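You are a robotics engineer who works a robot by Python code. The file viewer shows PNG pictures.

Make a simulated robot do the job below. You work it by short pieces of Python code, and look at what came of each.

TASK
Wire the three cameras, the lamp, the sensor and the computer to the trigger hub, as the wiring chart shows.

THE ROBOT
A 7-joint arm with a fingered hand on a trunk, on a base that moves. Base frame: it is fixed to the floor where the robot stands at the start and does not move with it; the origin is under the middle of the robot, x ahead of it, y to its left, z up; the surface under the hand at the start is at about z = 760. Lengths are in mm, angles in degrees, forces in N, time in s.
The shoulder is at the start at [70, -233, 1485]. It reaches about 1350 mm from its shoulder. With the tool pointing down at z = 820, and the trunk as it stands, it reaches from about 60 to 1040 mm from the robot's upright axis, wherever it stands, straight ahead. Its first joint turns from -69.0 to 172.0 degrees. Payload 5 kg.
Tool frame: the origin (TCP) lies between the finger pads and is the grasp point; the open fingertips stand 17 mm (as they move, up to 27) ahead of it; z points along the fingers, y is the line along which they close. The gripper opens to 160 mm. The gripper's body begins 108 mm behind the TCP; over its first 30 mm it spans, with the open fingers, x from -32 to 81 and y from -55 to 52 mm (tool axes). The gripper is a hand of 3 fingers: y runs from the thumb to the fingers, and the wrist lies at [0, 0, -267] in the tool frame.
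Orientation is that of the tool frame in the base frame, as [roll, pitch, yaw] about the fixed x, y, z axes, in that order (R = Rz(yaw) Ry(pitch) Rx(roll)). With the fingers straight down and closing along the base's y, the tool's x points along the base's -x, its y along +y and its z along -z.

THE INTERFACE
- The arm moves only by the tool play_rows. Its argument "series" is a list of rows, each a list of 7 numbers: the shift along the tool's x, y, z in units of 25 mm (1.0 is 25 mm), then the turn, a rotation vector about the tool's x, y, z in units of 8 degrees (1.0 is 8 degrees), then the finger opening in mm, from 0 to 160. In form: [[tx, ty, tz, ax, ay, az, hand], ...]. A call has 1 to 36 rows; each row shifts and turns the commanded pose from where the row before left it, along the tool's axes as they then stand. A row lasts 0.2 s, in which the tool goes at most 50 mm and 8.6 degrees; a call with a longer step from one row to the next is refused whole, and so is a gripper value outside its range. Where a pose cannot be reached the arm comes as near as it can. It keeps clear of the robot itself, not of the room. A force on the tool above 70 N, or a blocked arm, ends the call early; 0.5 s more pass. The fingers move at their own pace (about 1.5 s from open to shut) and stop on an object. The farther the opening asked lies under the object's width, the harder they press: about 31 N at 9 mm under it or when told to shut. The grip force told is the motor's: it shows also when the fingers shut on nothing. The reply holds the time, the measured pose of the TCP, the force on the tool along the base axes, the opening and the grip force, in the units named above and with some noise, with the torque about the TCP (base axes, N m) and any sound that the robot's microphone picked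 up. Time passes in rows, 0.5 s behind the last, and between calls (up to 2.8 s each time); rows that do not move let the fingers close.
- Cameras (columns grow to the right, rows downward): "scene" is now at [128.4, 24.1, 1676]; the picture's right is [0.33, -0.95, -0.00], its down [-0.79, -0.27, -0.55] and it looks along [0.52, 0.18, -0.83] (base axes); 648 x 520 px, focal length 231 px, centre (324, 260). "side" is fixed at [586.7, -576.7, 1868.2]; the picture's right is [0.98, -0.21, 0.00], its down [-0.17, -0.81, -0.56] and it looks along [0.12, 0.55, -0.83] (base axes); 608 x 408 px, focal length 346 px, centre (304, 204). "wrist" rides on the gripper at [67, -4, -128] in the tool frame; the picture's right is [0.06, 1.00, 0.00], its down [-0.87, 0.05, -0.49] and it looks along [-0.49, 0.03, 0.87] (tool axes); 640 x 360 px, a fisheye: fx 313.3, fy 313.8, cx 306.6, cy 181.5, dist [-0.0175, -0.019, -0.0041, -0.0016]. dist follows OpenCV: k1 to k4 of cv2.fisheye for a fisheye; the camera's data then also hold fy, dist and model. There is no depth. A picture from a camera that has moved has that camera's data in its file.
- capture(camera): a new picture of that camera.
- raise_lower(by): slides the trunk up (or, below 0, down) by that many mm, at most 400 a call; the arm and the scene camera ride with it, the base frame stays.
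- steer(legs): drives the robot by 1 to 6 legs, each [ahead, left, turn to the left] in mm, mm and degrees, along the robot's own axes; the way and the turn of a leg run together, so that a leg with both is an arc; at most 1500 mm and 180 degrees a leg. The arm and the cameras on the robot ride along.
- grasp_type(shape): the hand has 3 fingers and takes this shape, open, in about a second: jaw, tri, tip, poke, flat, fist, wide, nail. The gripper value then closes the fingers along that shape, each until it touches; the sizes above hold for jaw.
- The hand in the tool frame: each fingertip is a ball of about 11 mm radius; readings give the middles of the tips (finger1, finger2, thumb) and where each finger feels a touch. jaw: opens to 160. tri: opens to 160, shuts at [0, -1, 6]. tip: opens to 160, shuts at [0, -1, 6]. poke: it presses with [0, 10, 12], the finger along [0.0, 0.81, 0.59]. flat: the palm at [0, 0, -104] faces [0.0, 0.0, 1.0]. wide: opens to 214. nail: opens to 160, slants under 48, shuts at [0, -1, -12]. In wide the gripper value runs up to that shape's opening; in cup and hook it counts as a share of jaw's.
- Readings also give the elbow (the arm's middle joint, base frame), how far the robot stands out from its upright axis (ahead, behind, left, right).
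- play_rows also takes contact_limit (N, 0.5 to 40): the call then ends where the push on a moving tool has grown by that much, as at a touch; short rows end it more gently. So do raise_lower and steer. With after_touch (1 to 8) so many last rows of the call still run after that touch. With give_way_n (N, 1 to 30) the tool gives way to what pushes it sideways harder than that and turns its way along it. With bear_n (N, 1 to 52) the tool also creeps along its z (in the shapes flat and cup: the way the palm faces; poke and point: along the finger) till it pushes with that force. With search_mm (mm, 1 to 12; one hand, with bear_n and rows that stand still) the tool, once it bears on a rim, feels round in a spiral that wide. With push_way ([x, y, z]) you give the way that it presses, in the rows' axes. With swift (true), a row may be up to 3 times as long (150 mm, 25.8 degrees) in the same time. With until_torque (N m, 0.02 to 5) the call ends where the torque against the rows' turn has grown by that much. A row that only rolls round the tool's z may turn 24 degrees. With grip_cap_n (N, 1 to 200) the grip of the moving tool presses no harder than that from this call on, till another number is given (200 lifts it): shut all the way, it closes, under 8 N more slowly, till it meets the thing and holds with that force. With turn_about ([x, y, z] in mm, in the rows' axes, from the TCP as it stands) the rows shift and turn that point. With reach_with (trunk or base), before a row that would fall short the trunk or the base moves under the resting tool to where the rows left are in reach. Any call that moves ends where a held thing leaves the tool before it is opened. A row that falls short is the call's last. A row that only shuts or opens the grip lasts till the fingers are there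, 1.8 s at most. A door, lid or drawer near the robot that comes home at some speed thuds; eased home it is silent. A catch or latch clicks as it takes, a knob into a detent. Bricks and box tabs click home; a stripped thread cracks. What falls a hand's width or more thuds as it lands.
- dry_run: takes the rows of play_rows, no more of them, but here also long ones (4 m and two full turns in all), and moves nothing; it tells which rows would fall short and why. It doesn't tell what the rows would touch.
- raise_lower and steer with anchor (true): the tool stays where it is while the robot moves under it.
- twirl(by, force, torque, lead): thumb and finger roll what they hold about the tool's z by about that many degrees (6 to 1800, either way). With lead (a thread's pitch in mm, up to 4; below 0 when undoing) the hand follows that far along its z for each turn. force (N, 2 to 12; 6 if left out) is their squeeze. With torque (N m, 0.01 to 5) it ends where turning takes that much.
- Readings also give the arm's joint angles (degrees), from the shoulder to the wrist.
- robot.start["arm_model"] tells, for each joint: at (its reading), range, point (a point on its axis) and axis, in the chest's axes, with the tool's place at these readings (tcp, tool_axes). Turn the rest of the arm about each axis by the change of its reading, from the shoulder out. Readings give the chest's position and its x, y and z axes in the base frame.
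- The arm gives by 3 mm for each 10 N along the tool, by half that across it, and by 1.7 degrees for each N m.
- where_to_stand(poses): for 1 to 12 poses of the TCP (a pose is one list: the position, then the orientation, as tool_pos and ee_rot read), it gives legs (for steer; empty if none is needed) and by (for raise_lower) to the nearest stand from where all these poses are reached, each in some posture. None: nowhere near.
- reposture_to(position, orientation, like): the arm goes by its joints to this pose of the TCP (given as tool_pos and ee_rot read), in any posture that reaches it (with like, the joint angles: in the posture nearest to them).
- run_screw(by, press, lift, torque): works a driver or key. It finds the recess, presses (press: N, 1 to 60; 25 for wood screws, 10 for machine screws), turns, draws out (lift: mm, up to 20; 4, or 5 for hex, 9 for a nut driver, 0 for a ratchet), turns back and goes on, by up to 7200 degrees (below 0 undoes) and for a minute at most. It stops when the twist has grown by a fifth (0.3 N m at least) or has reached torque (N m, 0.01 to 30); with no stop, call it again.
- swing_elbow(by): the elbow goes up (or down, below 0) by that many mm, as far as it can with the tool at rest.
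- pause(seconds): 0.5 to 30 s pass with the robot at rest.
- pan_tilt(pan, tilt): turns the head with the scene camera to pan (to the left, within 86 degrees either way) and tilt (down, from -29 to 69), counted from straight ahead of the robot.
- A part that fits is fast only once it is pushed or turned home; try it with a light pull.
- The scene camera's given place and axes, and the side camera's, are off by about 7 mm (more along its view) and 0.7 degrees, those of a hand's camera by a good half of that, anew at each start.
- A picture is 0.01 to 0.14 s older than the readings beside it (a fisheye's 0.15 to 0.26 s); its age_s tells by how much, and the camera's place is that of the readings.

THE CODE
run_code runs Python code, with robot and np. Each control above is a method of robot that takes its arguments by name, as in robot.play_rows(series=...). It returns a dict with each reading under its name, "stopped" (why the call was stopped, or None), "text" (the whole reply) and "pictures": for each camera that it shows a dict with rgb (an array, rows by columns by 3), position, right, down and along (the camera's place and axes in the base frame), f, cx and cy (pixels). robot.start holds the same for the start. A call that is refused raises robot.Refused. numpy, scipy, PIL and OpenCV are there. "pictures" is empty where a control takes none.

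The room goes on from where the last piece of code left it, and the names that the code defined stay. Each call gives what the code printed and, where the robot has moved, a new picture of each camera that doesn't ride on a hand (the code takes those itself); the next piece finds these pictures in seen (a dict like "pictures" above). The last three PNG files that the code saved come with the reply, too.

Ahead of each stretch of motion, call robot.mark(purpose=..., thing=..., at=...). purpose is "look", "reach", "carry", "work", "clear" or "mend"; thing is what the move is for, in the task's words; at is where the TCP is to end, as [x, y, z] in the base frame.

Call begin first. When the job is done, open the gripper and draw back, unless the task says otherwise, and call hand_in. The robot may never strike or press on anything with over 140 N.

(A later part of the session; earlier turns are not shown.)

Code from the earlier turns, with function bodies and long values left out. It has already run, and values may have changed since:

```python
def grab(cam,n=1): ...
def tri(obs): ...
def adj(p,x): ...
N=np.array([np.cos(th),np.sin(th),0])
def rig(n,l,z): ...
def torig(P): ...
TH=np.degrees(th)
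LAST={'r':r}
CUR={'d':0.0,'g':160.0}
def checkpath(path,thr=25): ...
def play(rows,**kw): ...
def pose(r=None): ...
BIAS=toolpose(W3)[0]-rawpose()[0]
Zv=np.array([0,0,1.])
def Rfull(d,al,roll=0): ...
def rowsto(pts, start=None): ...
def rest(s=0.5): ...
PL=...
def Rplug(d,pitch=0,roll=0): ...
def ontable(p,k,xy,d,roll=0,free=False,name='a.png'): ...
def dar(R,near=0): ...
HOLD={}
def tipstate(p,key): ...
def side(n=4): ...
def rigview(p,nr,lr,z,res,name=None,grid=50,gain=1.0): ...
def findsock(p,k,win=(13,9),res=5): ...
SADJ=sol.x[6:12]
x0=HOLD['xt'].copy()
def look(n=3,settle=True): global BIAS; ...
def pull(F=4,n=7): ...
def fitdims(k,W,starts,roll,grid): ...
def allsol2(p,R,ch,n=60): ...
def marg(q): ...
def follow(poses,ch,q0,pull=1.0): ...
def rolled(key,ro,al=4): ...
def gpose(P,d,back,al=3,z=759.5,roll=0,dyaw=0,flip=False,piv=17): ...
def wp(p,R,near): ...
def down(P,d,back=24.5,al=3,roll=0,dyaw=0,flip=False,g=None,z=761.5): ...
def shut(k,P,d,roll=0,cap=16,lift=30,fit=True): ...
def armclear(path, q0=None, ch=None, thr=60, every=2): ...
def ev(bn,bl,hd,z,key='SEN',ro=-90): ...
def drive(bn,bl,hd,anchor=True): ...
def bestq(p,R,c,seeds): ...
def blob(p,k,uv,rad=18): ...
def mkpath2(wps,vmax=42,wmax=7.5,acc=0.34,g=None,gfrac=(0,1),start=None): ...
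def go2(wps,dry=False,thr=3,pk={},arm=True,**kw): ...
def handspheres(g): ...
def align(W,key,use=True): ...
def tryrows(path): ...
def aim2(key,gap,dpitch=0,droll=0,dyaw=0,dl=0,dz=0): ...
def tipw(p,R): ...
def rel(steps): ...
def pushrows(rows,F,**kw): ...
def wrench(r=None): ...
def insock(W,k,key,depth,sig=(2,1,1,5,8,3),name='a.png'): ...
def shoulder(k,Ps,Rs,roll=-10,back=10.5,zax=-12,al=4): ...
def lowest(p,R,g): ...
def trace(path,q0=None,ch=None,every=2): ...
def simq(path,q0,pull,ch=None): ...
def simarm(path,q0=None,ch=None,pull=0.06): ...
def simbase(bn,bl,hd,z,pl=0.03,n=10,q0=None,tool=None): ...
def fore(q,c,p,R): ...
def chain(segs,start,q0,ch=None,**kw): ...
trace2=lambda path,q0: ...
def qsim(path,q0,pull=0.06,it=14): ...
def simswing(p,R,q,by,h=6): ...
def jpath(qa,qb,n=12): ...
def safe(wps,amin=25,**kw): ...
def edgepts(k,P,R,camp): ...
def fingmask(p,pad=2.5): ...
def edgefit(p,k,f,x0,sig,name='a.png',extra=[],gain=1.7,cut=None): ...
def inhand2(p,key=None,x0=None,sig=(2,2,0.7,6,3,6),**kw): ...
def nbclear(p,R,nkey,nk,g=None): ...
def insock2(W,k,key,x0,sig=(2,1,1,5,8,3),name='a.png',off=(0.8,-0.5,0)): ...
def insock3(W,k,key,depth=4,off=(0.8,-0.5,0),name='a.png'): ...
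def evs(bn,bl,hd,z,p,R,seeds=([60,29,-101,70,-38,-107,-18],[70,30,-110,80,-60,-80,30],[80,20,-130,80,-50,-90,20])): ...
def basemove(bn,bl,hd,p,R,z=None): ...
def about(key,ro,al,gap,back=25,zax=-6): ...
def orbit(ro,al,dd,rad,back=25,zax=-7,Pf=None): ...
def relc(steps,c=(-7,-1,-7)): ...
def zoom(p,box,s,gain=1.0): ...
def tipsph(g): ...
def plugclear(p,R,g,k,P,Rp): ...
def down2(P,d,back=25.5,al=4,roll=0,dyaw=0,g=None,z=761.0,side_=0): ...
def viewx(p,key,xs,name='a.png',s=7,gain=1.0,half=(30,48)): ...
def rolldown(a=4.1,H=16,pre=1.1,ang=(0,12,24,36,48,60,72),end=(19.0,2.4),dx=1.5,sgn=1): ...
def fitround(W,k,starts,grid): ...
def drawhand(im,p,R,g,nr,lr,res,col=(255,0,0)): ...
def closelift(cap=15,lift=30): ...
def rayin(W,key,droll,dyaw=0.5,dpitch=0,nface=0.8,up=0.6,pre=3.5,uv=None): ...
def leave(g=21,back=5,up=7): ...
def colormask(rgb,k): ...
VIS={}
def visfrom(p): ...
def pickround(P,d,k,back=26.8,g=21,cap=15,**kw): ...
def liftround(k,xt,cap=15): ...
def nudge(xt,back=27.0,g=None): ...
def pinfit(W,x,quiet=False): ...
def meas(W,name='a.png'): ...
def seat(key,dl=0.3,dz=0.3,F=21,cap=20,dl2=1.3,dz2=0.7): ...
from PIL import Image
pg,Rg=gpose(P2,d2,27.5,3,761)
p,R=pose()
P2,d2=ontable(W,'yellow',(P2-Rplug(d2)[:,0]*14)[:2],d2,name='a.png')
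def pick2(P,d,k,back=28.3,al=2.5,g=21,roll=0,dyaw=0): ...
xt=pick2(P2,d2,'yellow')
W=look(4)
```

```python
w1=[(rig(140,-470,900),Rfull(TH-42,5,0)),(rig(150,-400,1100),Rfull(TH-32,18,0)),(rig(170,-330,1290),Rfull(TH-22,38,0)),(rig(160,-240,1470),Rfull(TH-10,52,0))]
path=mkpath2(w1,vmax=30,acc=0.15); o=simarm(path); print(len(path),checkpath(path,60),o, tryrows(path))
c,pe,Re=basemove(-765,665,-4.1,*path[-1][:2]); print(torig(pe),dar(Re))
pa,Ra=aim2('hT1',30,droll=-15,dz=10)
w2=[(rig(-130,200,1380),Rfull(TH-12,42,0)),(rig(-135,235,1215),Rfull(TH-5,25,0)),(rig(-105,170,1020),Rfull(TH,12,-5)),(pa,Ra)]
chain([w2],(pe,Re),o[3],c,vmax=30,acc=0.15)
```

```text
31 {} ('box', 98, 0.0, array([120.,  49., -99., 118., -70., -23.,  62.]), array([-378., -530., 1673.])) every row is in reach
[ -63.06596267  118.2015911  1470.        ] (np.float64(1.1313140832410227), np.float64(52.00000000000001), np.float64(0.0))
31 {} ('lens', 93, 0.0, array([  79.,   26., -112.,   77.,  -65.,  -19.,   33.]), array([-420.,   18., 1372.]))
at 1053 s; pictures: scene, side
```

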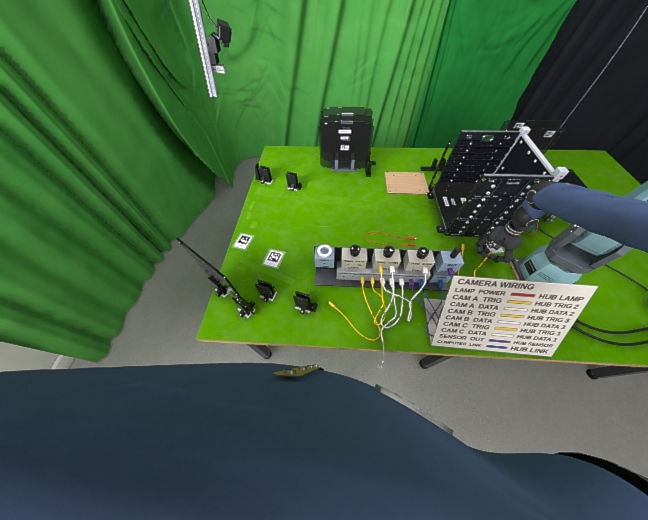

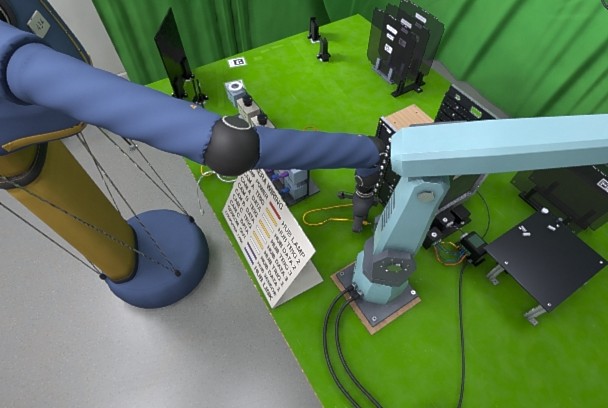

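```python
w1=[(rig(140,-475,900),Rfull(TH-42,5,0)),(rig(150,-420,1100),Rfull(TH-32,18,0)),(rig(175,-365,1290),Rfull(TH-22,38,0)),(rig(170,-255,1475),Rfull(TH-10,52,0))]
r=safe(w1,vmax=30,acc=0.15)
print(r.get('touch'))
S=side(2); C=adj(grab('scene',2),SADJ)
W=look(2,settle=False); Image.fromarray(np.clip(W['rgb']*1.2,0,255).astype('uint8')).save('b.png')
```

```text
arm ('box', 98, 0.0, array([118.,  50., -97., 116., -69., -23.,  59.]), array([-380., -535., 1664.]))
t1060.3 pos[ 855.   265.  1473.1] rig[ 167.8 -253.5 1473.1] d10.2 al52.3 roll0.1 F(n,l,z)[ 0.6 -0.   0.3] M[0.02, 0.0, -0.01] w0.0 ff9.3 q[117  50 -95 117 -71 -24  59] el[ 436 -180 1663] 
   > touch: [[9.9, -0.3, -7.0], [-18.4, 4.4, -4.5], [-3.2, -7.0, -5.9]]
   > joints allow a turn about the tool's z of: [110.0, -230.0]
[[9.9, -0.3, -7.0], [-18.4, 4.4, -4.5], [-3.2, -7.0, -5.9]]
at 1064 s; pictures: scene, side, b.png
```

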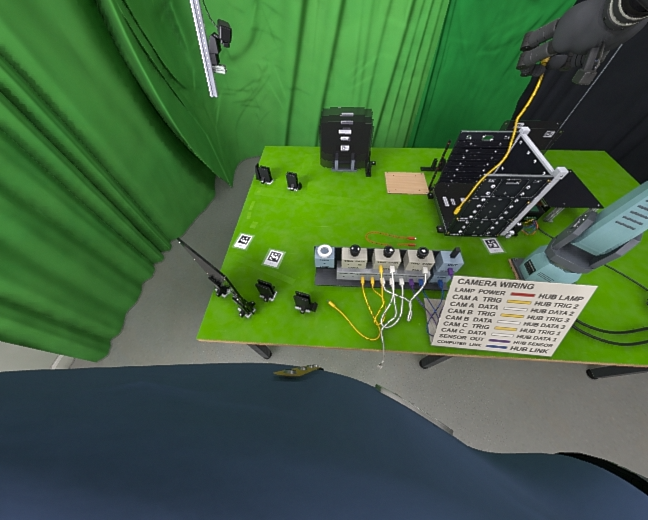

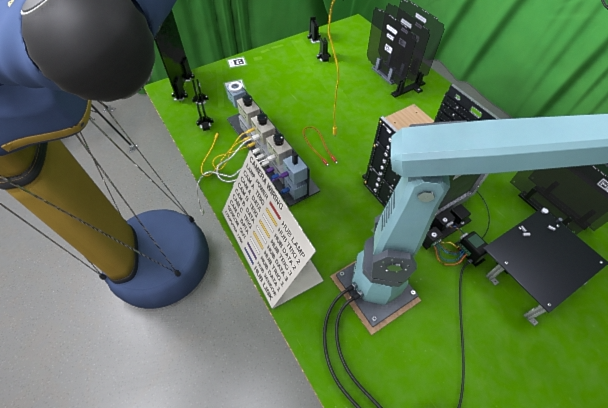

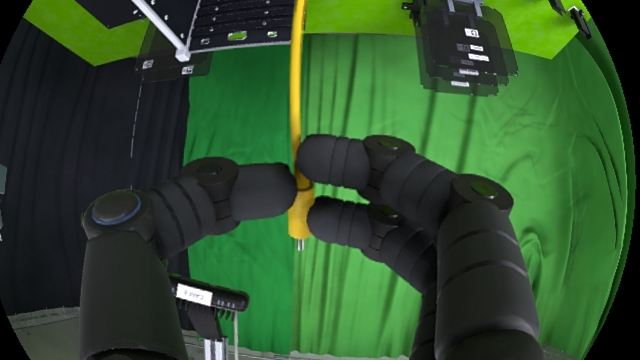

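```python
X=tri([(S,334.3,134.5),(C,455.5,213.5)]) if True else None
print(X, torig(X[0] if isinstance(X,tuple) else X))
```

```text
(array([ 874.81106531,  242.34327955, 1018.02127586]), [array([ 0.3, -0.4]), array([0. , 0.4])]) [ 178.60217862 -281.60224278 1018.02127586]
at 1064 s; pictures: none, as the robot has not moved
```

```python
r=drive(-765,665,-4.1,anchor=False)
r=rest(1.0)
S=side(2); C=adj(grab('scene',2),SADJ)
rigview(S,(-330,30),(-150,450),763,1.8,'c.png')
rigview(C,(-330,30),(-150,450),763,1.8,'a.png')
```

```text
t1071.4 pos[ 520.7  518.2 1477.1] rig[ -59.6   98.9 1477.1] d1.3 al52.3 roll-0.1 F(n,l,z)[ 0.6 -0.3  0.1] M[-0.04, 0.01, -0.03] w0.0 ff9.2 q[117  50 -95 117 -71 -24  59] el[  34  142 1660] 
   > touch: [[8.8, -0.3, -6.5], [-18.2, 5.3, -4.3], [-3.1, -6.3, -5.9]]
base [-766.  665.] -3.9
t1072.8 pos[ 521.9  517.7 1476.2] rig[ -58.6   98.  1476.2] d1.2 al52.3 roll0.0 F(n,l,z)[-0.1 -0.3 -1.1] M[-0.01, -0.03, 0.01] w0.0 ff9.7 q[117  50 -95 117 -71 -24  59] el[  36  141 1662] 
   > mean force: [0.08, 0.11, -0.44]
   > touch: [[9.2, -0.4, -7.1], [-18.4, 5.1, -5.2], [-4.0, -6.6, -5.5]]
at 1076 s; pictures: scene, side, c.png, a.png
```

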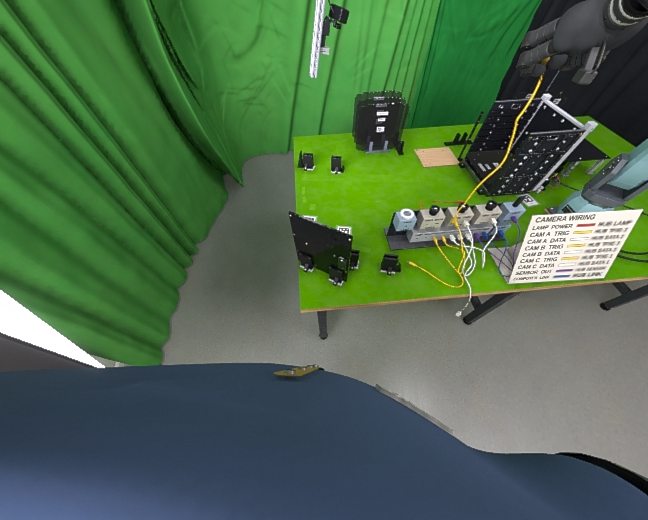

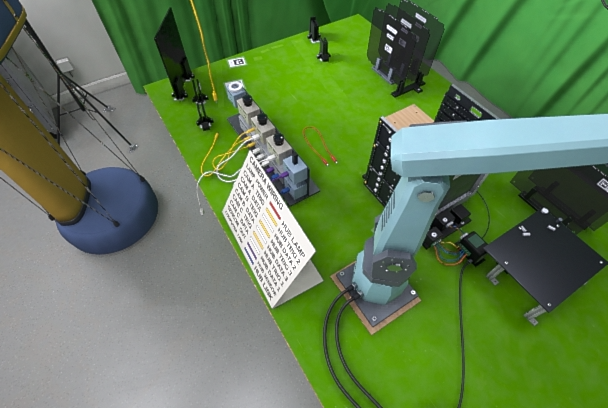

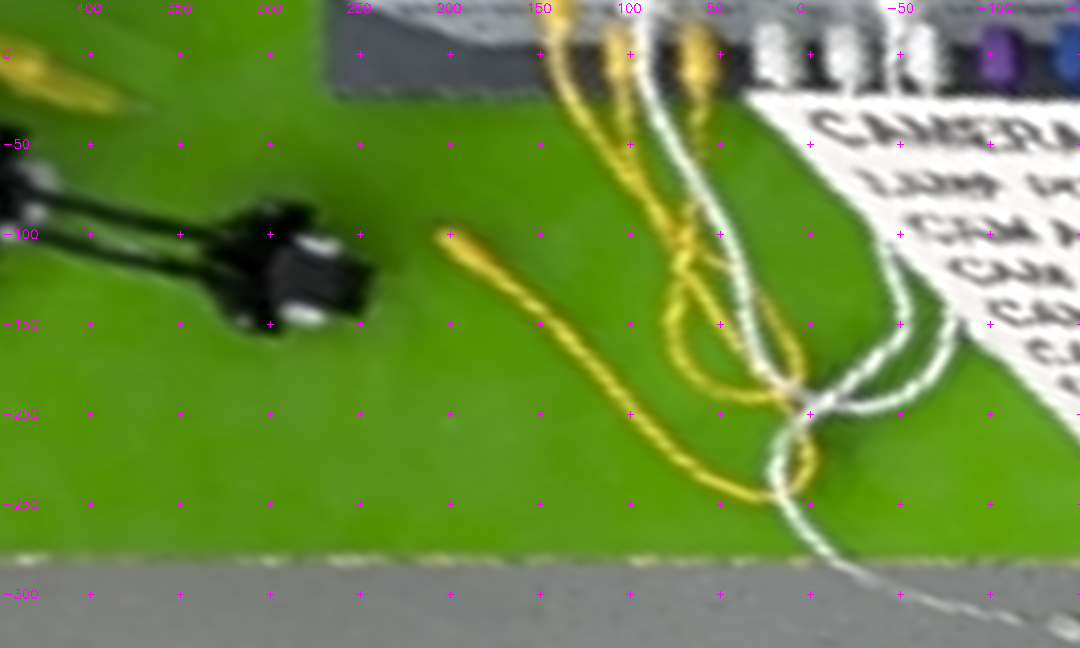

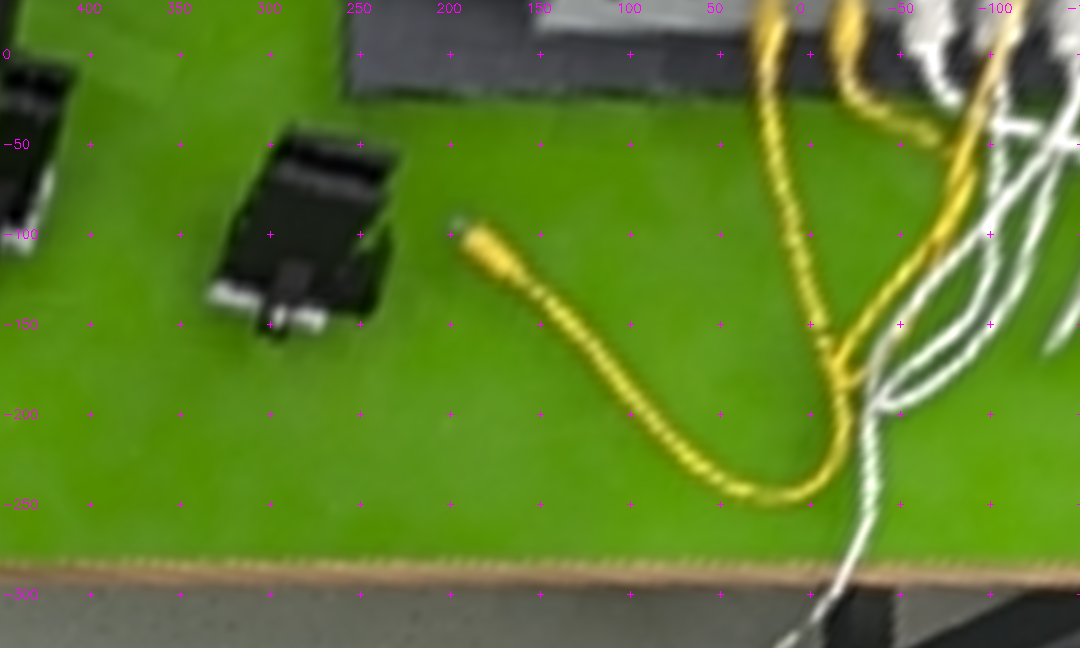

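```python
w2=[(rig(-150,260,1455),Rfull(TH-12,47,0)),(rig(-190,445,1290),Rfull(TH-8,38,0))]
path=mkpath2(w2,vmax=26,acc=0.13); o=simarm(path); print(len(path),checkpath(path,90),o, tryrows(path))
pa,Ra=aim2('hT1',30,droll=-15,dz=10)
w3=[(rig(-188,420,1205),Rfull(TH-8,34,0)),(rig(-180,300,1075),Rfull(TH-6,24,-3)),(rig(-140,185,945),Rfull(TH-5,13,-9)),(pa,Ra)]
chain([w3],path[-1][:2],o[3],None,vmax=26,acc=0.15)
r=safe(w2,vmax=26,acc=0.13); r=rest(0.8)
S=side(1); C=adj(grab('scene',1),SADJ)
Image.fromarray(np.clip(S['rgb'],0,255).astype('uint8')[20:180,110:270]).resize((800,800),Image.BICUBIC).save('a.png')
Image.fromarray(np.clip(C['rgb'],0,255).astype('uint8')[180:340,300:460]).resize((800,800),Image.BICUBIC).save('b.png')
```

```text
24 {} ('plate', 334, 0.0, array([ 125.,   18., -110.,  138.,  -68.,  -21.,  103.]), array([-442.,  106., 1785.])) every row is in reach
30 {} ('lens', 93, 0.0, array([  79.,   26., -113.,   76.,  -65.,  -18.,   33.]), array([-421.,   19., 1371.]))
arm ('plate', 334, 0.0, array([ 125.,   18., -110.,  138.,  -68.,  -21.,  103.]), array([-442.,  106., 1785.]))
t1084.3 pos[ 278.2  798.  1290.6] rig[-191.6  444.8 1290.6] d12.1 al38.0 roll0.1 F(n,l,z)[-0.3  0.1 -0.4] M[-0.01, -0.02, -0.03] w0.0 ff13.0 q[ 125   18 -110  140  -69  -22  105] el[ 160  403 1789] 
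   > touch: [[9.5, 1.5, -6.4], [-17.8, 5.0, -4.7], [-3.2, -6.1, -4.7]]
   > joints allow a turn about the tool's z of: [60.0, -270.0]
t1085.5 pos[ 278.4  798.1 1290.2] rig[-191.4  444.9 1290.2] d12.1 al38.0 roll0.1 F(n,l,z)[ 0.2  0.2 -0.3] M[0.02, -0.03, -0.03] w0.0 ff12.9 q[ 125   18 -110  140  -69  -22  105] el[ 162  403 1791] 
   > mean force: [0.04, -0.05, -0.63]
   > touch: [[8.9, 0.7, -5.4], [-17.6, 4.8, -5.9], [-2.5, -5.8, -4.9]]
at 1087 s; pictures: scene, side, a.png, b.png
```

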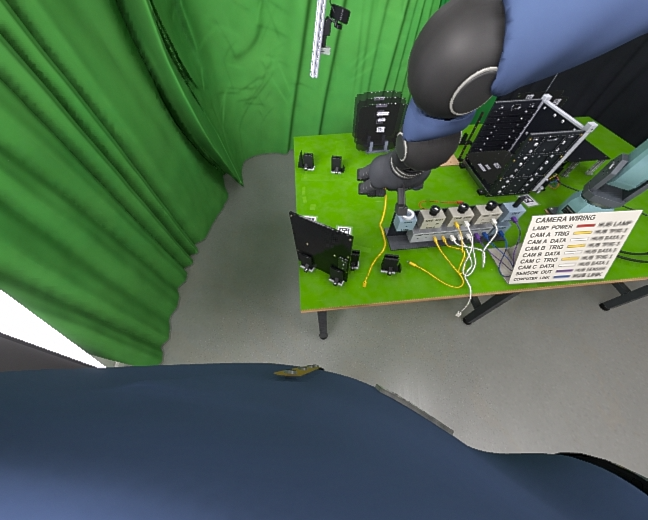

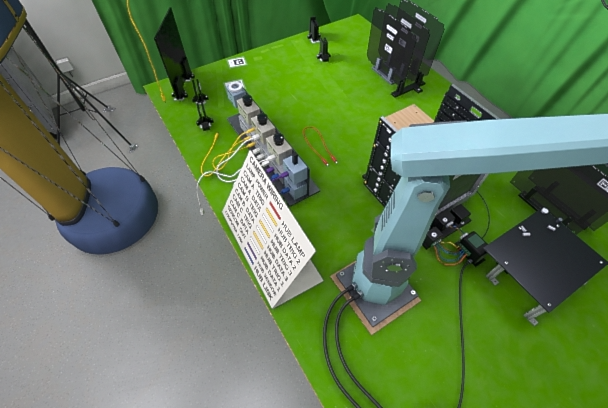

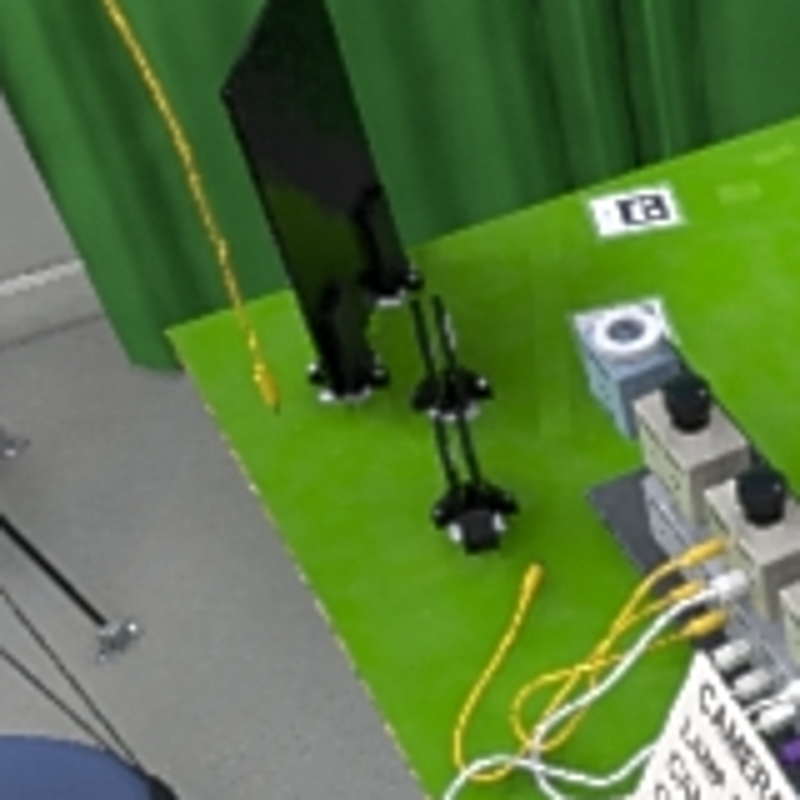

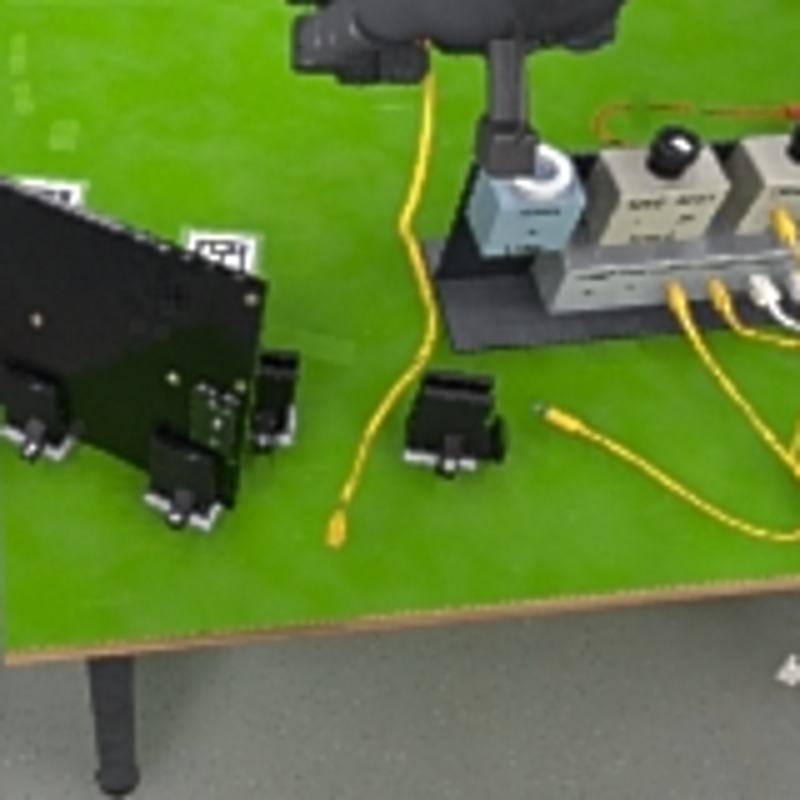

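```python
def px(x0,y0,s,u,v): return x0+u/s-0.5,y0+v/s-0.5
X=tri([(S,*px(110,20,5,272,402)),(C,*px(300,180,5,334,545))]); print(torig(X[0]),X[1])
X=tri([(S,*px(110,20,5,258,365)),(C,*px(300,180,5,341,510))]); print(torig(X[0]),X[1])
```

```text
[-241.89000749  433.20678495  839.44447807] [array([-1.1,  1.1]), array([-0.6, -1.7])]
[-237.44254134  431.69596943  882.18691237] [array([-0.5,  0.5]), array([-0.2, -0.7])]
at 1087 s; pictures: none, as the robot has not moved
```

```python
pa,Ra=aim2('hT1',34,droll=-15,dz=22,dl=14)
w3=[(rig(-154,436,1222),Rfull(TH-8,35,0)),(rig(-156,368,1135),Rfull(TH-7,29,-1)),(rig(-158,275,1035),Rfull(TH-6,21,-4)),(rig(-125,180,925),Rfull(TH-5,12,-10)),(pa,Ra)]
r=safe(w3,vmax=24,acc=0.15)
W=look(4); x0=HOLD['x'].copy(); meas(W); print(x0.round(1),HOLD['x'].round(1))
Image.fromarray(np.clip(W['rgb']*1.2,0,255).astype('uint8')).resize((1280,720)).save('b.png')
S=side(3); rigview(S,(-330,30),(-100,560),763,1.8,'c.png')
```

```text
arm ('lens', 104, 0.0, array([  80.,   26., -113.,   79.,  -66.,  -18.,   35.]), array([-418.,   19., 1381.]))
t1097.9 pos[502.8 527.2 827.4] rig[-73.3 113.5 827.4] d15.3 al4.8 roll-14.6 F(n,l,z)[ 0.  -0.5 -0.2] M[0.04, 0.03, 0.03] w0.0 ff12.5 q[  87   23 -125   81  -59  -12   41] el[ 230  345 1431] 
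   > touch: [[8.3, 1.5, -5.9], [-18.7, 5.3, -4.6], [-2.3, -6.5, -4.9]]
   > joints allow a turn about the tool's z of: [140.0, -220.0]
in hand [-27.9   0.3  -3.2   5.1   3.5   0. ] rms 0.048
code328:6: RuntimeWarning: divide by zero encountered in divide
  rows=w.sum(1); n=max(2,int(b[1]-r0)-1); full=np.median(rows[:n]); col=c0+(w[:n]*np.arange(w.shape[1])).sum()/w[:n].sum(); row=r0+(n-1)/2; end=r0-0.5+np.clip(rows/full,0,1).sum()
code328:6: RuntimeWarning: invalid value encountered in divide
  rows=w.sum(1); n=max(2,int(b[1]-r0)-1); full=np.median(rows[:n]); col=c0+(w[:n]*np.arange(w.shape[1])).sum()/w[:n].sum(); row=r0+(n-1)/2; end=r0-0.5+np.clip(rows/full,0,1).sum()
Traceback (most recent call last):
  File "code366", line 4, in <module>
    W=look(4); x0=HOLD['x'].copy(); meas(W); print(x0.round(1),HOLD['x'].round(1))
                                    ~~~~^^^
  File "code334", line 7, in meas
    VIS['m']=visfrom(W); x=inhand(W,HOLD['k'],sig=(2,2,0.7,6,2,0.1),name=None); HOLD['x']=pinfit(W,x); viewx(W,None,[HOLD['x']],name=name,half=(32,56),s=6,gain=1.3); print(LAST['r']['finger_force'],LAST['r']['width'],LAST['r'].get('touch'))
                                                                                          ~~~~~~^^^^^
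  File "code328", line 11, in pinfit
    X=np.r_[least_squares(res,x[:5]).x,0]
            ~~~~~~~~~~~~~^^^^^^^^^^^
ValueError: Residuals are not finite in the initial point.
at 1098 s; pictures: scene, side
```

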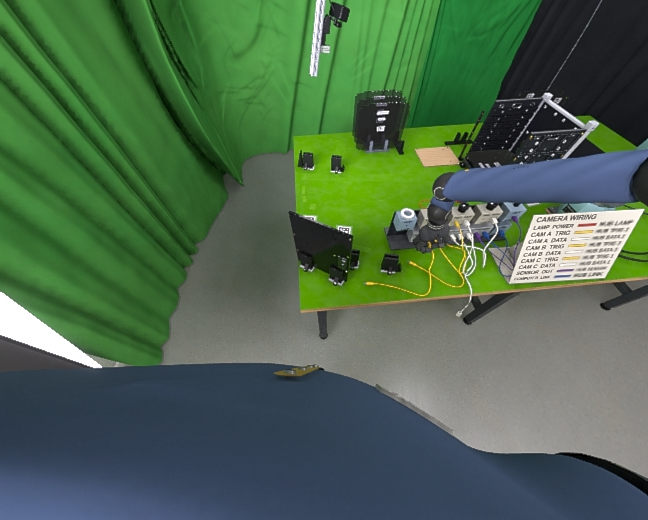

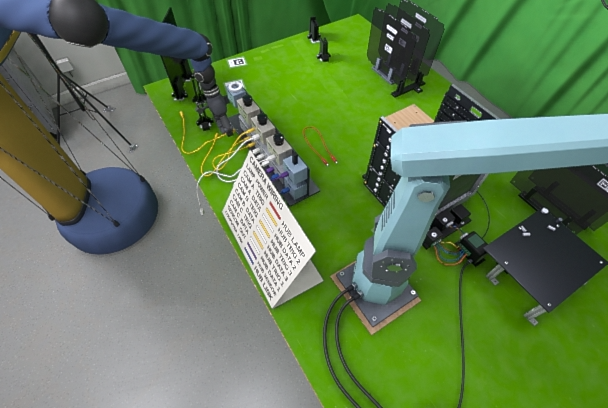

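```python
HOLD['x']=x0.copy()
viewx(W,'hT1',[x0],half=(40,70),s=6,gain=1.5,name='a.png')
Image.fromarray(np.clip(W['rgb']*1.2,0,255).astype('uint8')).resize((1280,720)).save('b.png')
S=side(3); rigview(S,(-330,30),(-100,560),763,1.8,'c.png'); print(findsock(W,'hT1',win=(8,8)))
```

```text
(array([292.81255232, 257.82623405]), (0.43, 0.12), (4.6, 4.2))
at 1098 s; pictures: a.png, b.png, c.png
```

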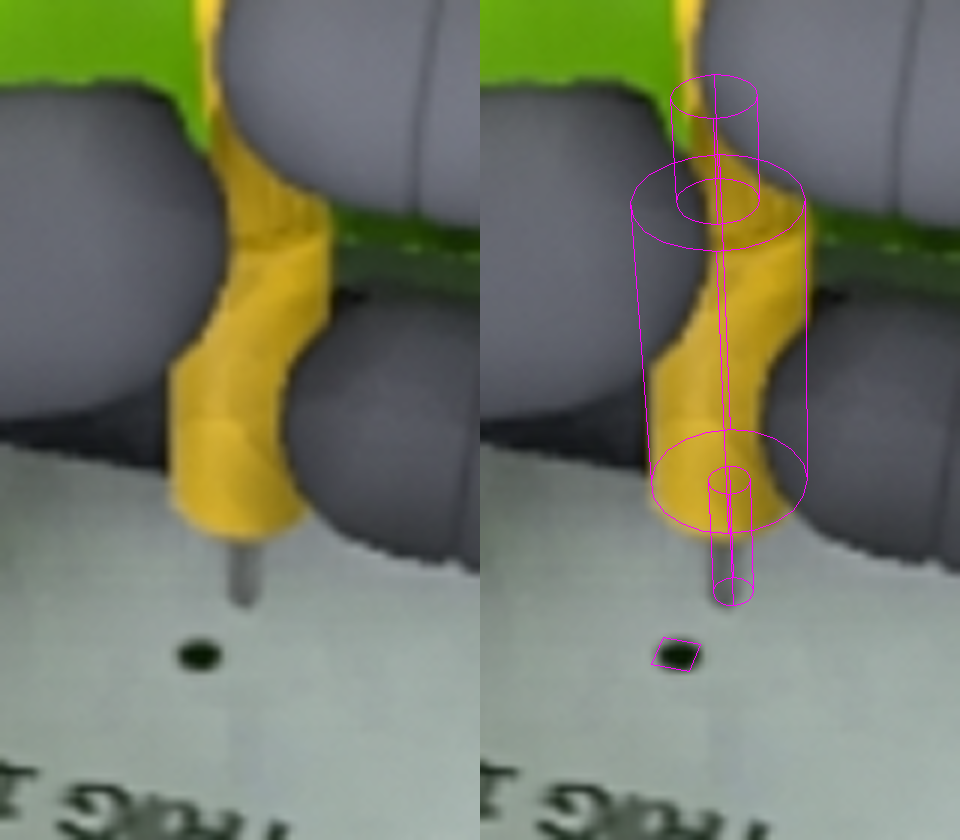

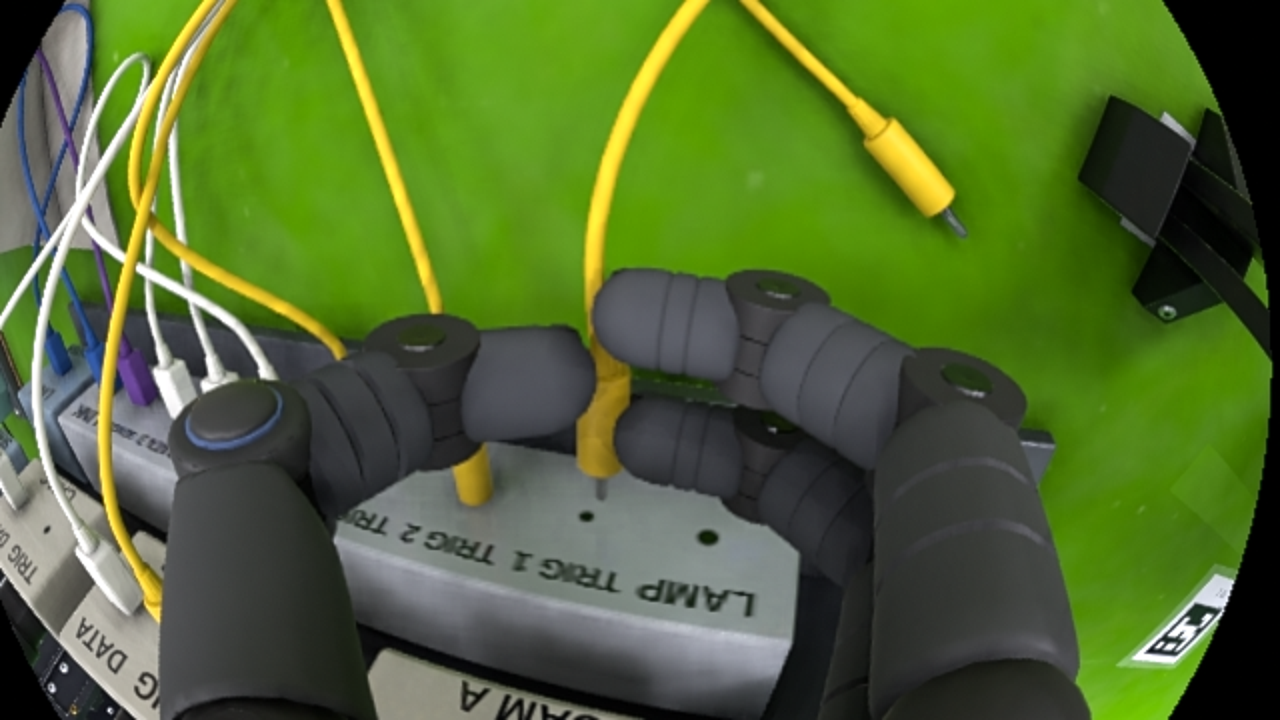

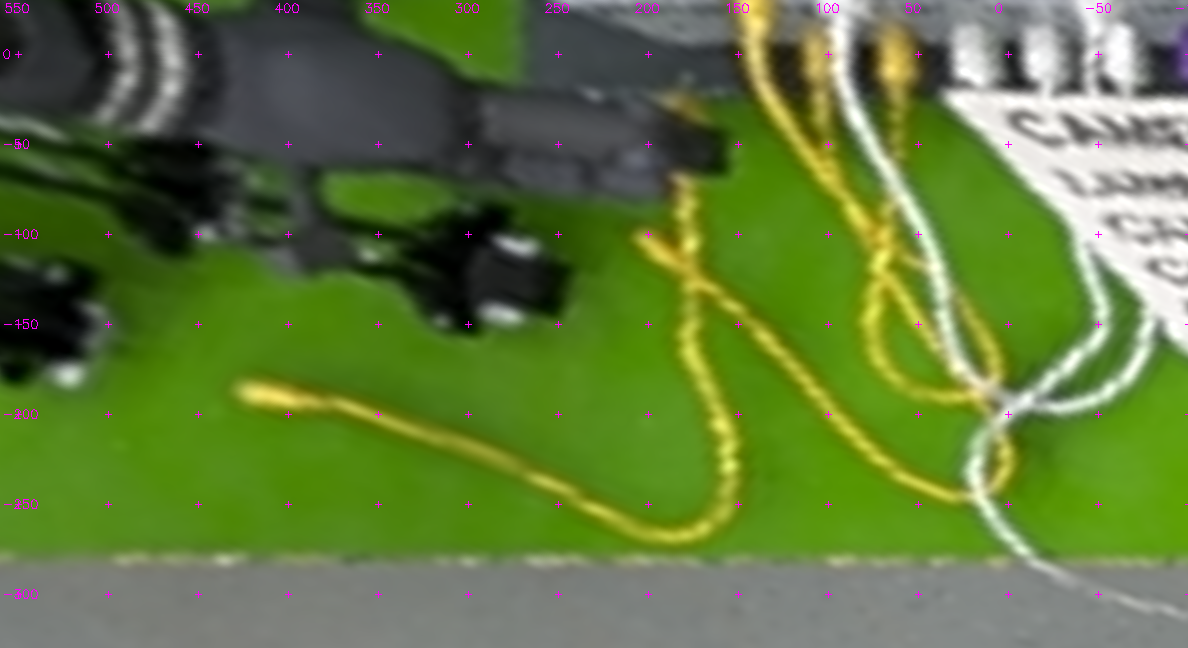

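```python
HOLD['x']=np.array([-28.2,-0.5,-3.3,3.2,3.6,0])
pa,Ra=aim2('hT1',9,droll=-15,dz=1.5,dyaw=1)
robot.mark(purpose='carry',thing='yellow trigger plug to hub TRIG 1',at=[float(v) for v in pa])
r=go2([(pa,Ra)],vmax=14,thr=-5)
W=look(4); T=tipstate(W,'hT1'); print(findsock(W,'hT1',win=(6,5))); viewx(W,'hT1',[HOLD['x']],half=(32,56),s=7,gain=1.5)
```

```text
near: {'rig': (22, 4)}
t1100.0 pos[527.9 522.8 805.9] rig[-51.3 100.8 805.9] d17.5 al4.8 roll-14.9 F(n,l,z)[-1.   0.9  1.1] M[-0.01, 0.0, 0.0] w0.0 ff12.6 q[  84   22 -123   75  -59  -12   34] el[ 231  354 1408] 
   > touch: [[7.6, 1.1, -6.0], [-18.7, 5.0, -4.8], [-2.8, -5.8, -4.5]]
   > joints allow a turn about the tool's z of: [160.0, -210.0]
tip n -5.8 dl -3.2 dz 2.8  yaw/pitch/roll [  0.7  -0.4 -15.3]
(array([303.17933006, 255.09322216]), (-1.72, 2.58), (4.4, 4.0))
at 1101 s; pictures: scene, side, a.png
```

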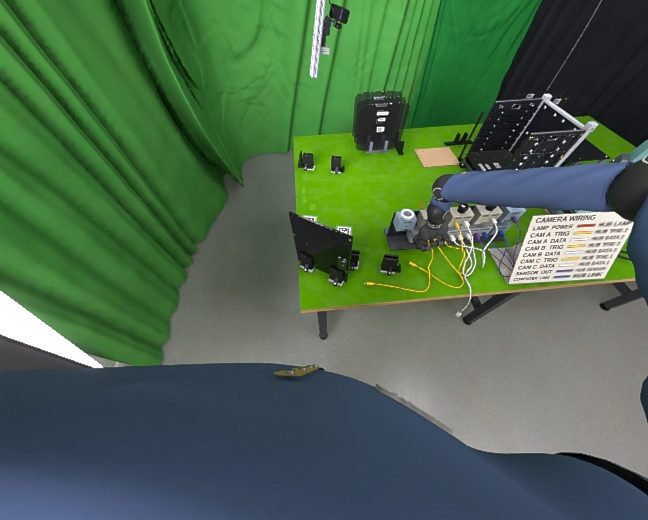

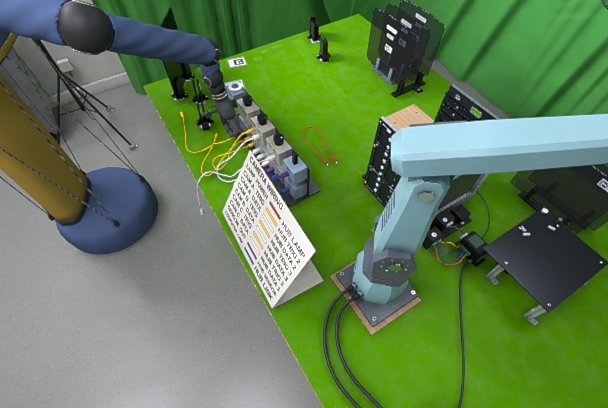

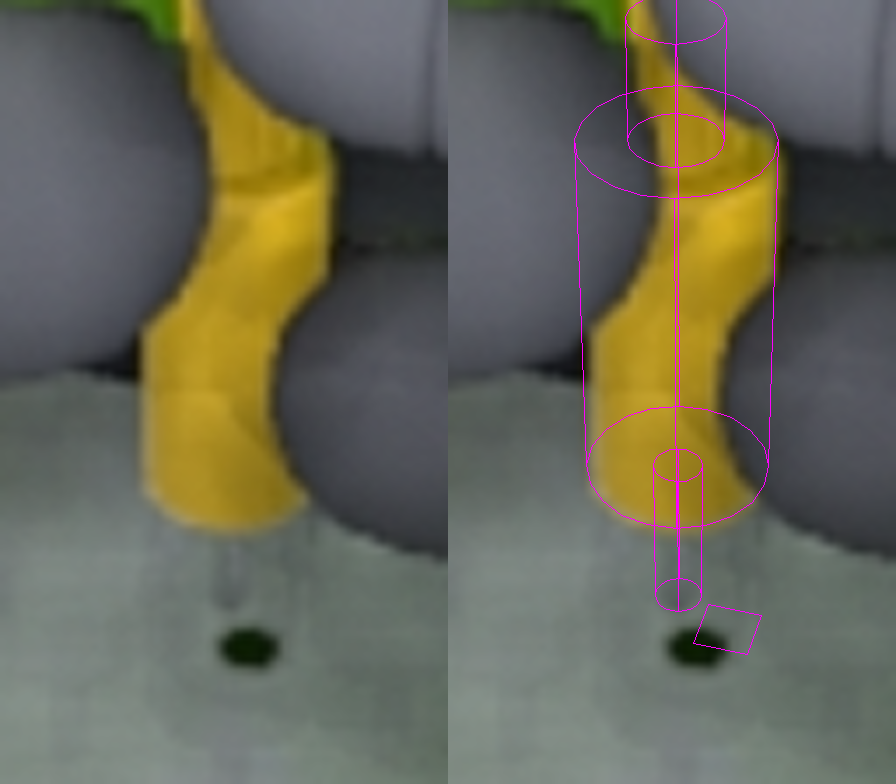

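```python
for i in range(3):
    W=look(6,settle=False); T=tipstate(W,'hT1'); print(findsock(W,'hT1',win=(6,5)), torig(W['position']).round(1),BIAS.round(1))
```

```text
tip n -5.8 dl -3.2 dz 2.8  yaw/pitch/roll [  0.7  -0.4 -15.3]
(array([303.17784082, 255.09571578]), (-1.72, 2.58), (4.4, 4.0)) [-122.9  128.9  925.6] [ 4.3 -2.   0.8]
tip n -5.8 dl -3.2 dz 2.8  yaw/pitch/roll [  0.7  -0.4 -15.3]
(array([303.17780739, 255.09601356]), (-1.72, 2.58), (4.4, 4.0)) [-122.9  128.9  925.6] [ 4.3 -2.   0.8]
tip n -5.8 dl -3.2 dz 2.8  yaw/pitch/roll [  0.7  -0.4 -15.3]
(array([303.18233349, 255.09420328]), (-1.72, 2.58), (4.4, 4.0)) [-122.9  128.9  925.6] [ 4.3 -2.   0.8]
at 1101 s; pictures: none, as the robot has not moved
```

```python
robot.mark(purpose='work',thing='yellow trigger plug into hub TRIG 1',at=[float(v) for v in aim2('hT1',-14,droll=-15)[0]])
r=rayin(W,'hT1',-15,dyaw=0.8,nface=2.5,up=0.4); wrench()
W=look(3,settle=False); T=tipstate(W,'hT1'); viewx(W,'hT1',[HOLD['x']],half=(32,56),s=7,gain=1.5)
```

```text
socket [ 2.5  -2.31  0.75]
t1101.5 pos[539.4 524.1 806.2] rig[-40.   98.  806.2] d17.5 al4.7 roll-14.9 F(n,l,z)[1.  0.7 0.2] M[0.01, 0.01, 0.02] w0.0 ff13.1 q[  83   22 -123   74  -59  -12   34] el[ 232  358 1407] 
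   > touch: [[8.7, 1.0, -6.4], [-18.3, 4.6, -4.0], [-3.4, -5.5, -3.8]]
   > joints allow a turn about the tool's z of: [160.0, -210.0]
t1102.6 pos[540.9 523.9 803.6] rig[-38.6  97.3 803.6] d17.5 al4.8 roll-14.9 F(n,l,z)[0.5 0.2 0.1] M[-0.03, -0.03, 0.0] w0.0 ff12.9 q[  83   21 -122   73  -59  -12   34] el[ 233  362 1400] STOP:stopped in row 2: the force on the tool changed by as much as was asked; the commanded pose now lies on the row's line, as far along as the tool got
   > touch: [[7.7, 1.0, -6.1], [-16.9, 4.1, -4.4], [-3.4, -5.8, -3.5]]
   > joints allow a turn about the tool's z of: [160.0, -210.0]
   > stopped in row 2: the force on the tool changed by as much as was asked; the commanded pose now lies on the row's line, as far along as the tool got
F nlz [0.5 0.2 0.1] M nlz [-0.04 -0.02  0.  ]
tip n -1.1 dl -0.1 dz -0.0  yaw/pitch/roll [  0.7  -0.4 -15.2]
at 1103 s; pictures: scene, side, a.png
```

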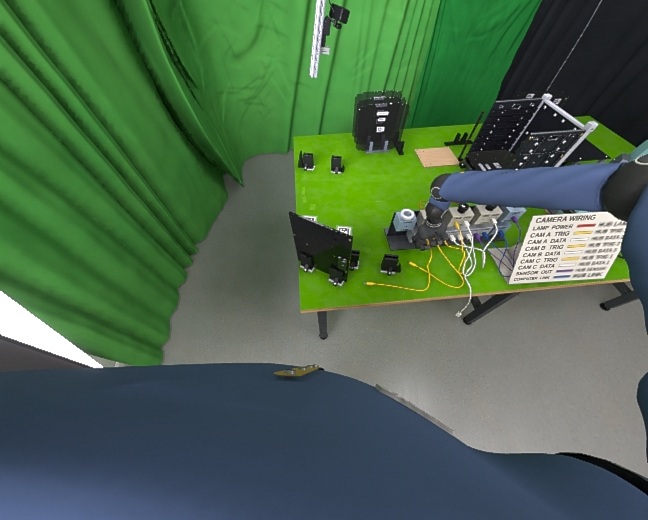

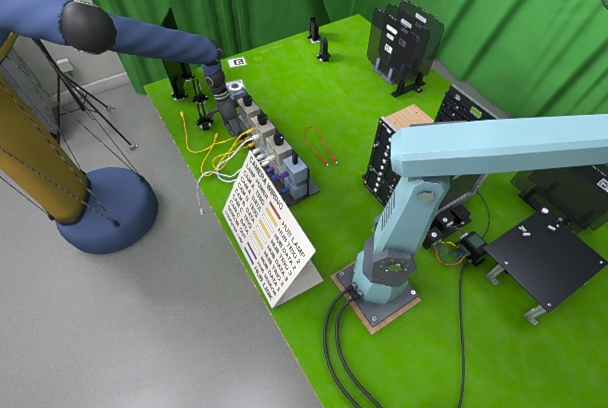

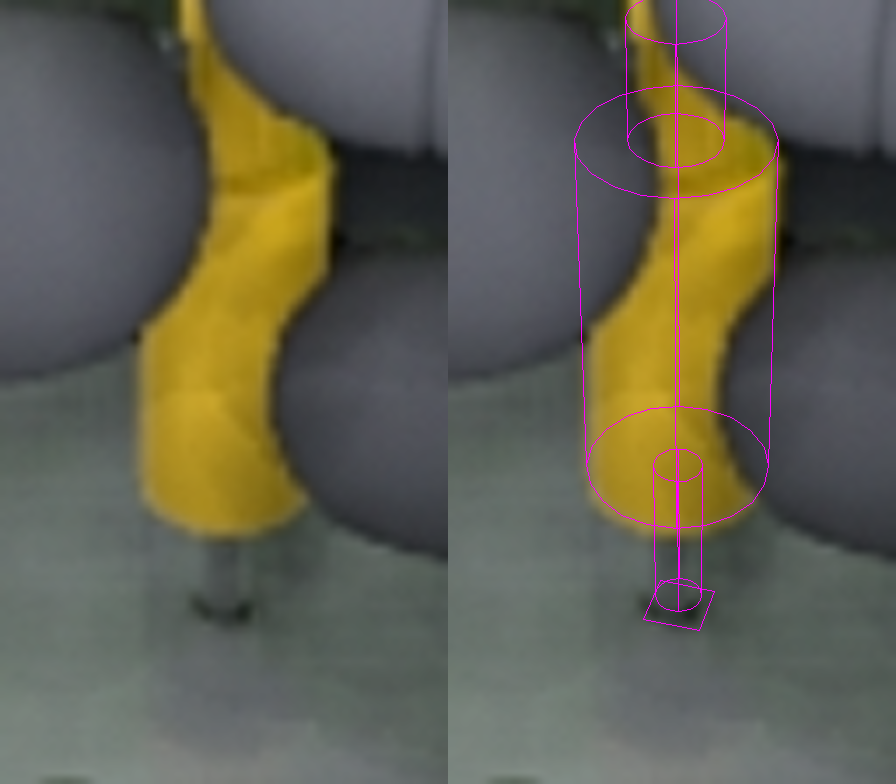

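```python
r=seat('hT1',dl=-0.3,dz=0.4,F=21,cap=20,dl2=1.4,dz2=1.0)
```

```text
t1104.1 pos[540.9 527.6 805.4] rig[-37.4 100.8 805.4] d17.7 al4.1 roll-14.9 F(n,l,z)[-4.   0.5  1.2] M[-0.02, -0.03, 0.05] w0.0 ff12.4 q[  83   21 -122   72  -59  -11   33] el[ 234  369 1402] 
   > mean force: [-3.47, -0.15, 0.02]
   > touch: [[8.0, 0.5, -5.7], [-18.4, 5.0, -3.7], [-2.7, -5.7, -4.7]]
   > joints allow a turn about the tool's z of: [160.0, -210.0]
F nlz [-3.3  1.   0. ] M nlz [-0.03 -0.02  0.05]
tip n 5.0 dl 0.7 dz 0.7  yaw/pitch/roll [  0.8   0.1 -15.2]
t1106.6 pos[550.2 531.7 805.6] rig[-27.3 101.4 805.6] d17.7 al3.9 roll-15.0 F(n,l,z)[-21.8   0.6   3.2] M[0.02, -0.13, -0.04] w0.0 ff20.2 q[  83   20 -122   70  -60  -10   32] el[ 236  377 1399] 
   > mean force: [-16.4, -4.92, 1.79]
   > touch: [[9.3, -0.1, -4.7], [-18.8, 5.1, -3.5], [-2.6, -6.5, -4.0]]
   > joints allow a turn about the tool's z of: [160.0, -210.0]
   > heard: snap
F nlz [-17.1   1.    1.8] M nlz [-0.03 -0.13 -0.04]
tip n 13.5 dl 0.6 dz 0.1  yaw/pitch/roll [  0.8   0.4 -15.1]
at 1107 s; pictures: scene, side, c.png, a.png
```

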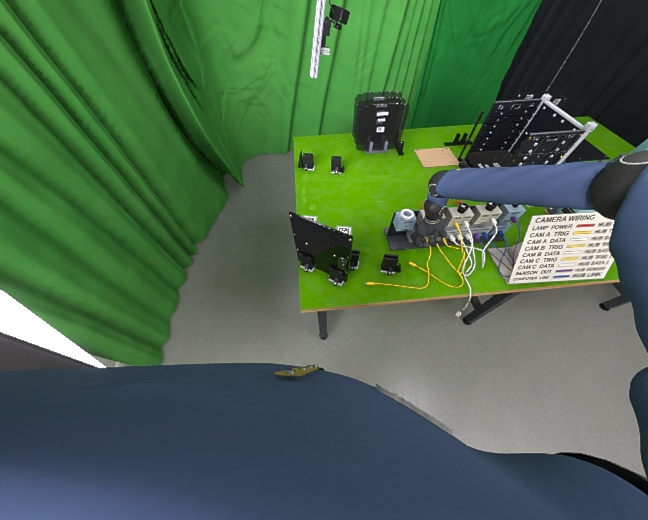

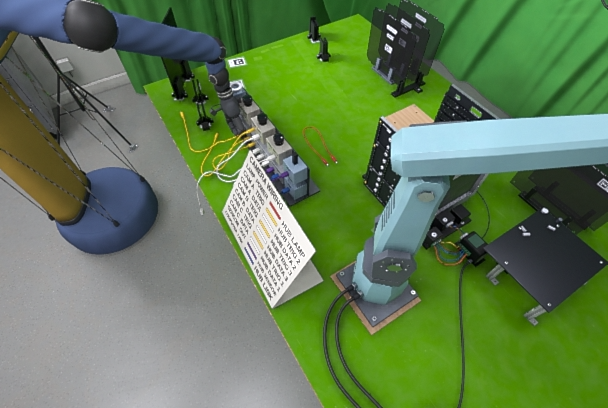

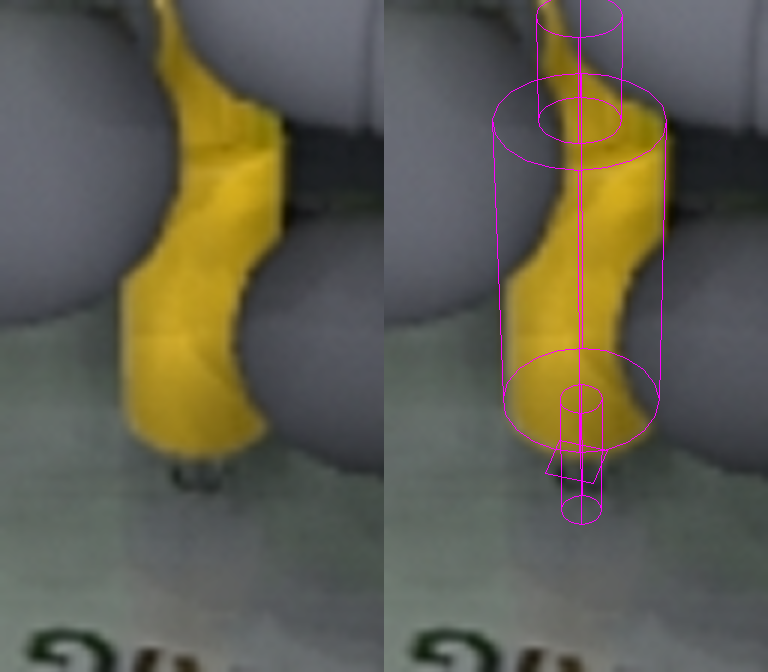

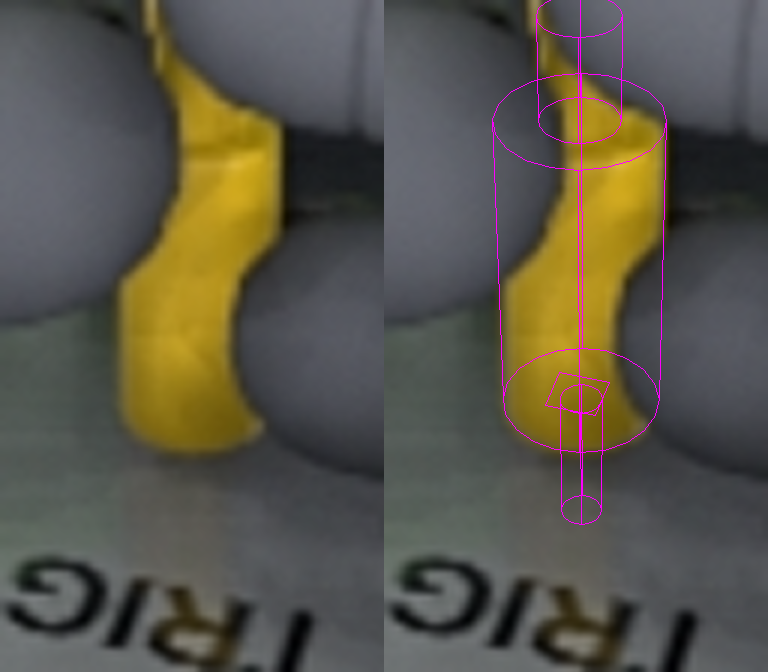

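```python
r=pull(3.4,9); wrench()
W=look(3,settle=False); T=tipstate(W,'hT1')
ok=T[0]>9.5 and LAST['r']['mean force'] is not None
if ok:
    p,R=pose(); robot.mark(purpose='clear',thing='yellow trigger plug in hub TRIG 1',at=[float(v) for v in p-N*5-R[:,2]*7]); r=leave()
W=look(3,settle=False); viewx(W,'hT1',[HOLD['x']],half=(40,70),s=5,gain=1.5,name='c.png')
S=side(8); C=adj(grab('scene',8),SADJ)
Image.fromarray(np.clip(S['rgb'],0,255).astype('uint8')[105:235,170:300]).resize((1040,1040),Image.BICUBIC).save('a.png')
Image.fromarray(np.clip(C['rgb'],0,255).astype('uint8')[205:335,385:515]).resize((1040,1040),Image.BICUBIC).save('b.png')
```

```text
t1108.6 pos[547.6 532.2 805.7] rig[-29.5 102.8 805.7] d17.5 al4.1 roll-14.9 F(n,l,z)[ 2.8 -0.  -0.6] M[-0.01, 0.04, 0.02] w0.0 ff19.7 q[  83   20 -122   71  -60  -11   32] el[ 238  370 1399] 
   > mean force: [2.67, 0.42, -0.45]
   > touch: [-, [-20.1, 4.7, -2.6], [-4.9, -7.0, -3.1]]
   > joints allow a turn about the tool's z of: [160.0, -210.0]
F nlz [ 2.7 -0.5 -0.4] M nlz [0.   0.04 0.02]
tip n 11.3 dl 1.4 dz 0.7  yaw/pitch/roll [  0.6   0.2 -15.2]
t1110.2 pos[540.8 530.5 811.1] rig[-36.5 103.6 811.1] d17.5 al4.2 roll-14.9 F(n,l,z)[0.1 0.7 0.7] M[-0.01, 0.03, -0.01] w20.2 ff0.1 q[  83   21 -122   73  -60  -12   33] el[ 233  365 1404] 
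   > joints allow a turn about the tool's z of: [160.0, -210.0]
at 1110 s; pictures: scene, side, c.png, a.png, b.png
```

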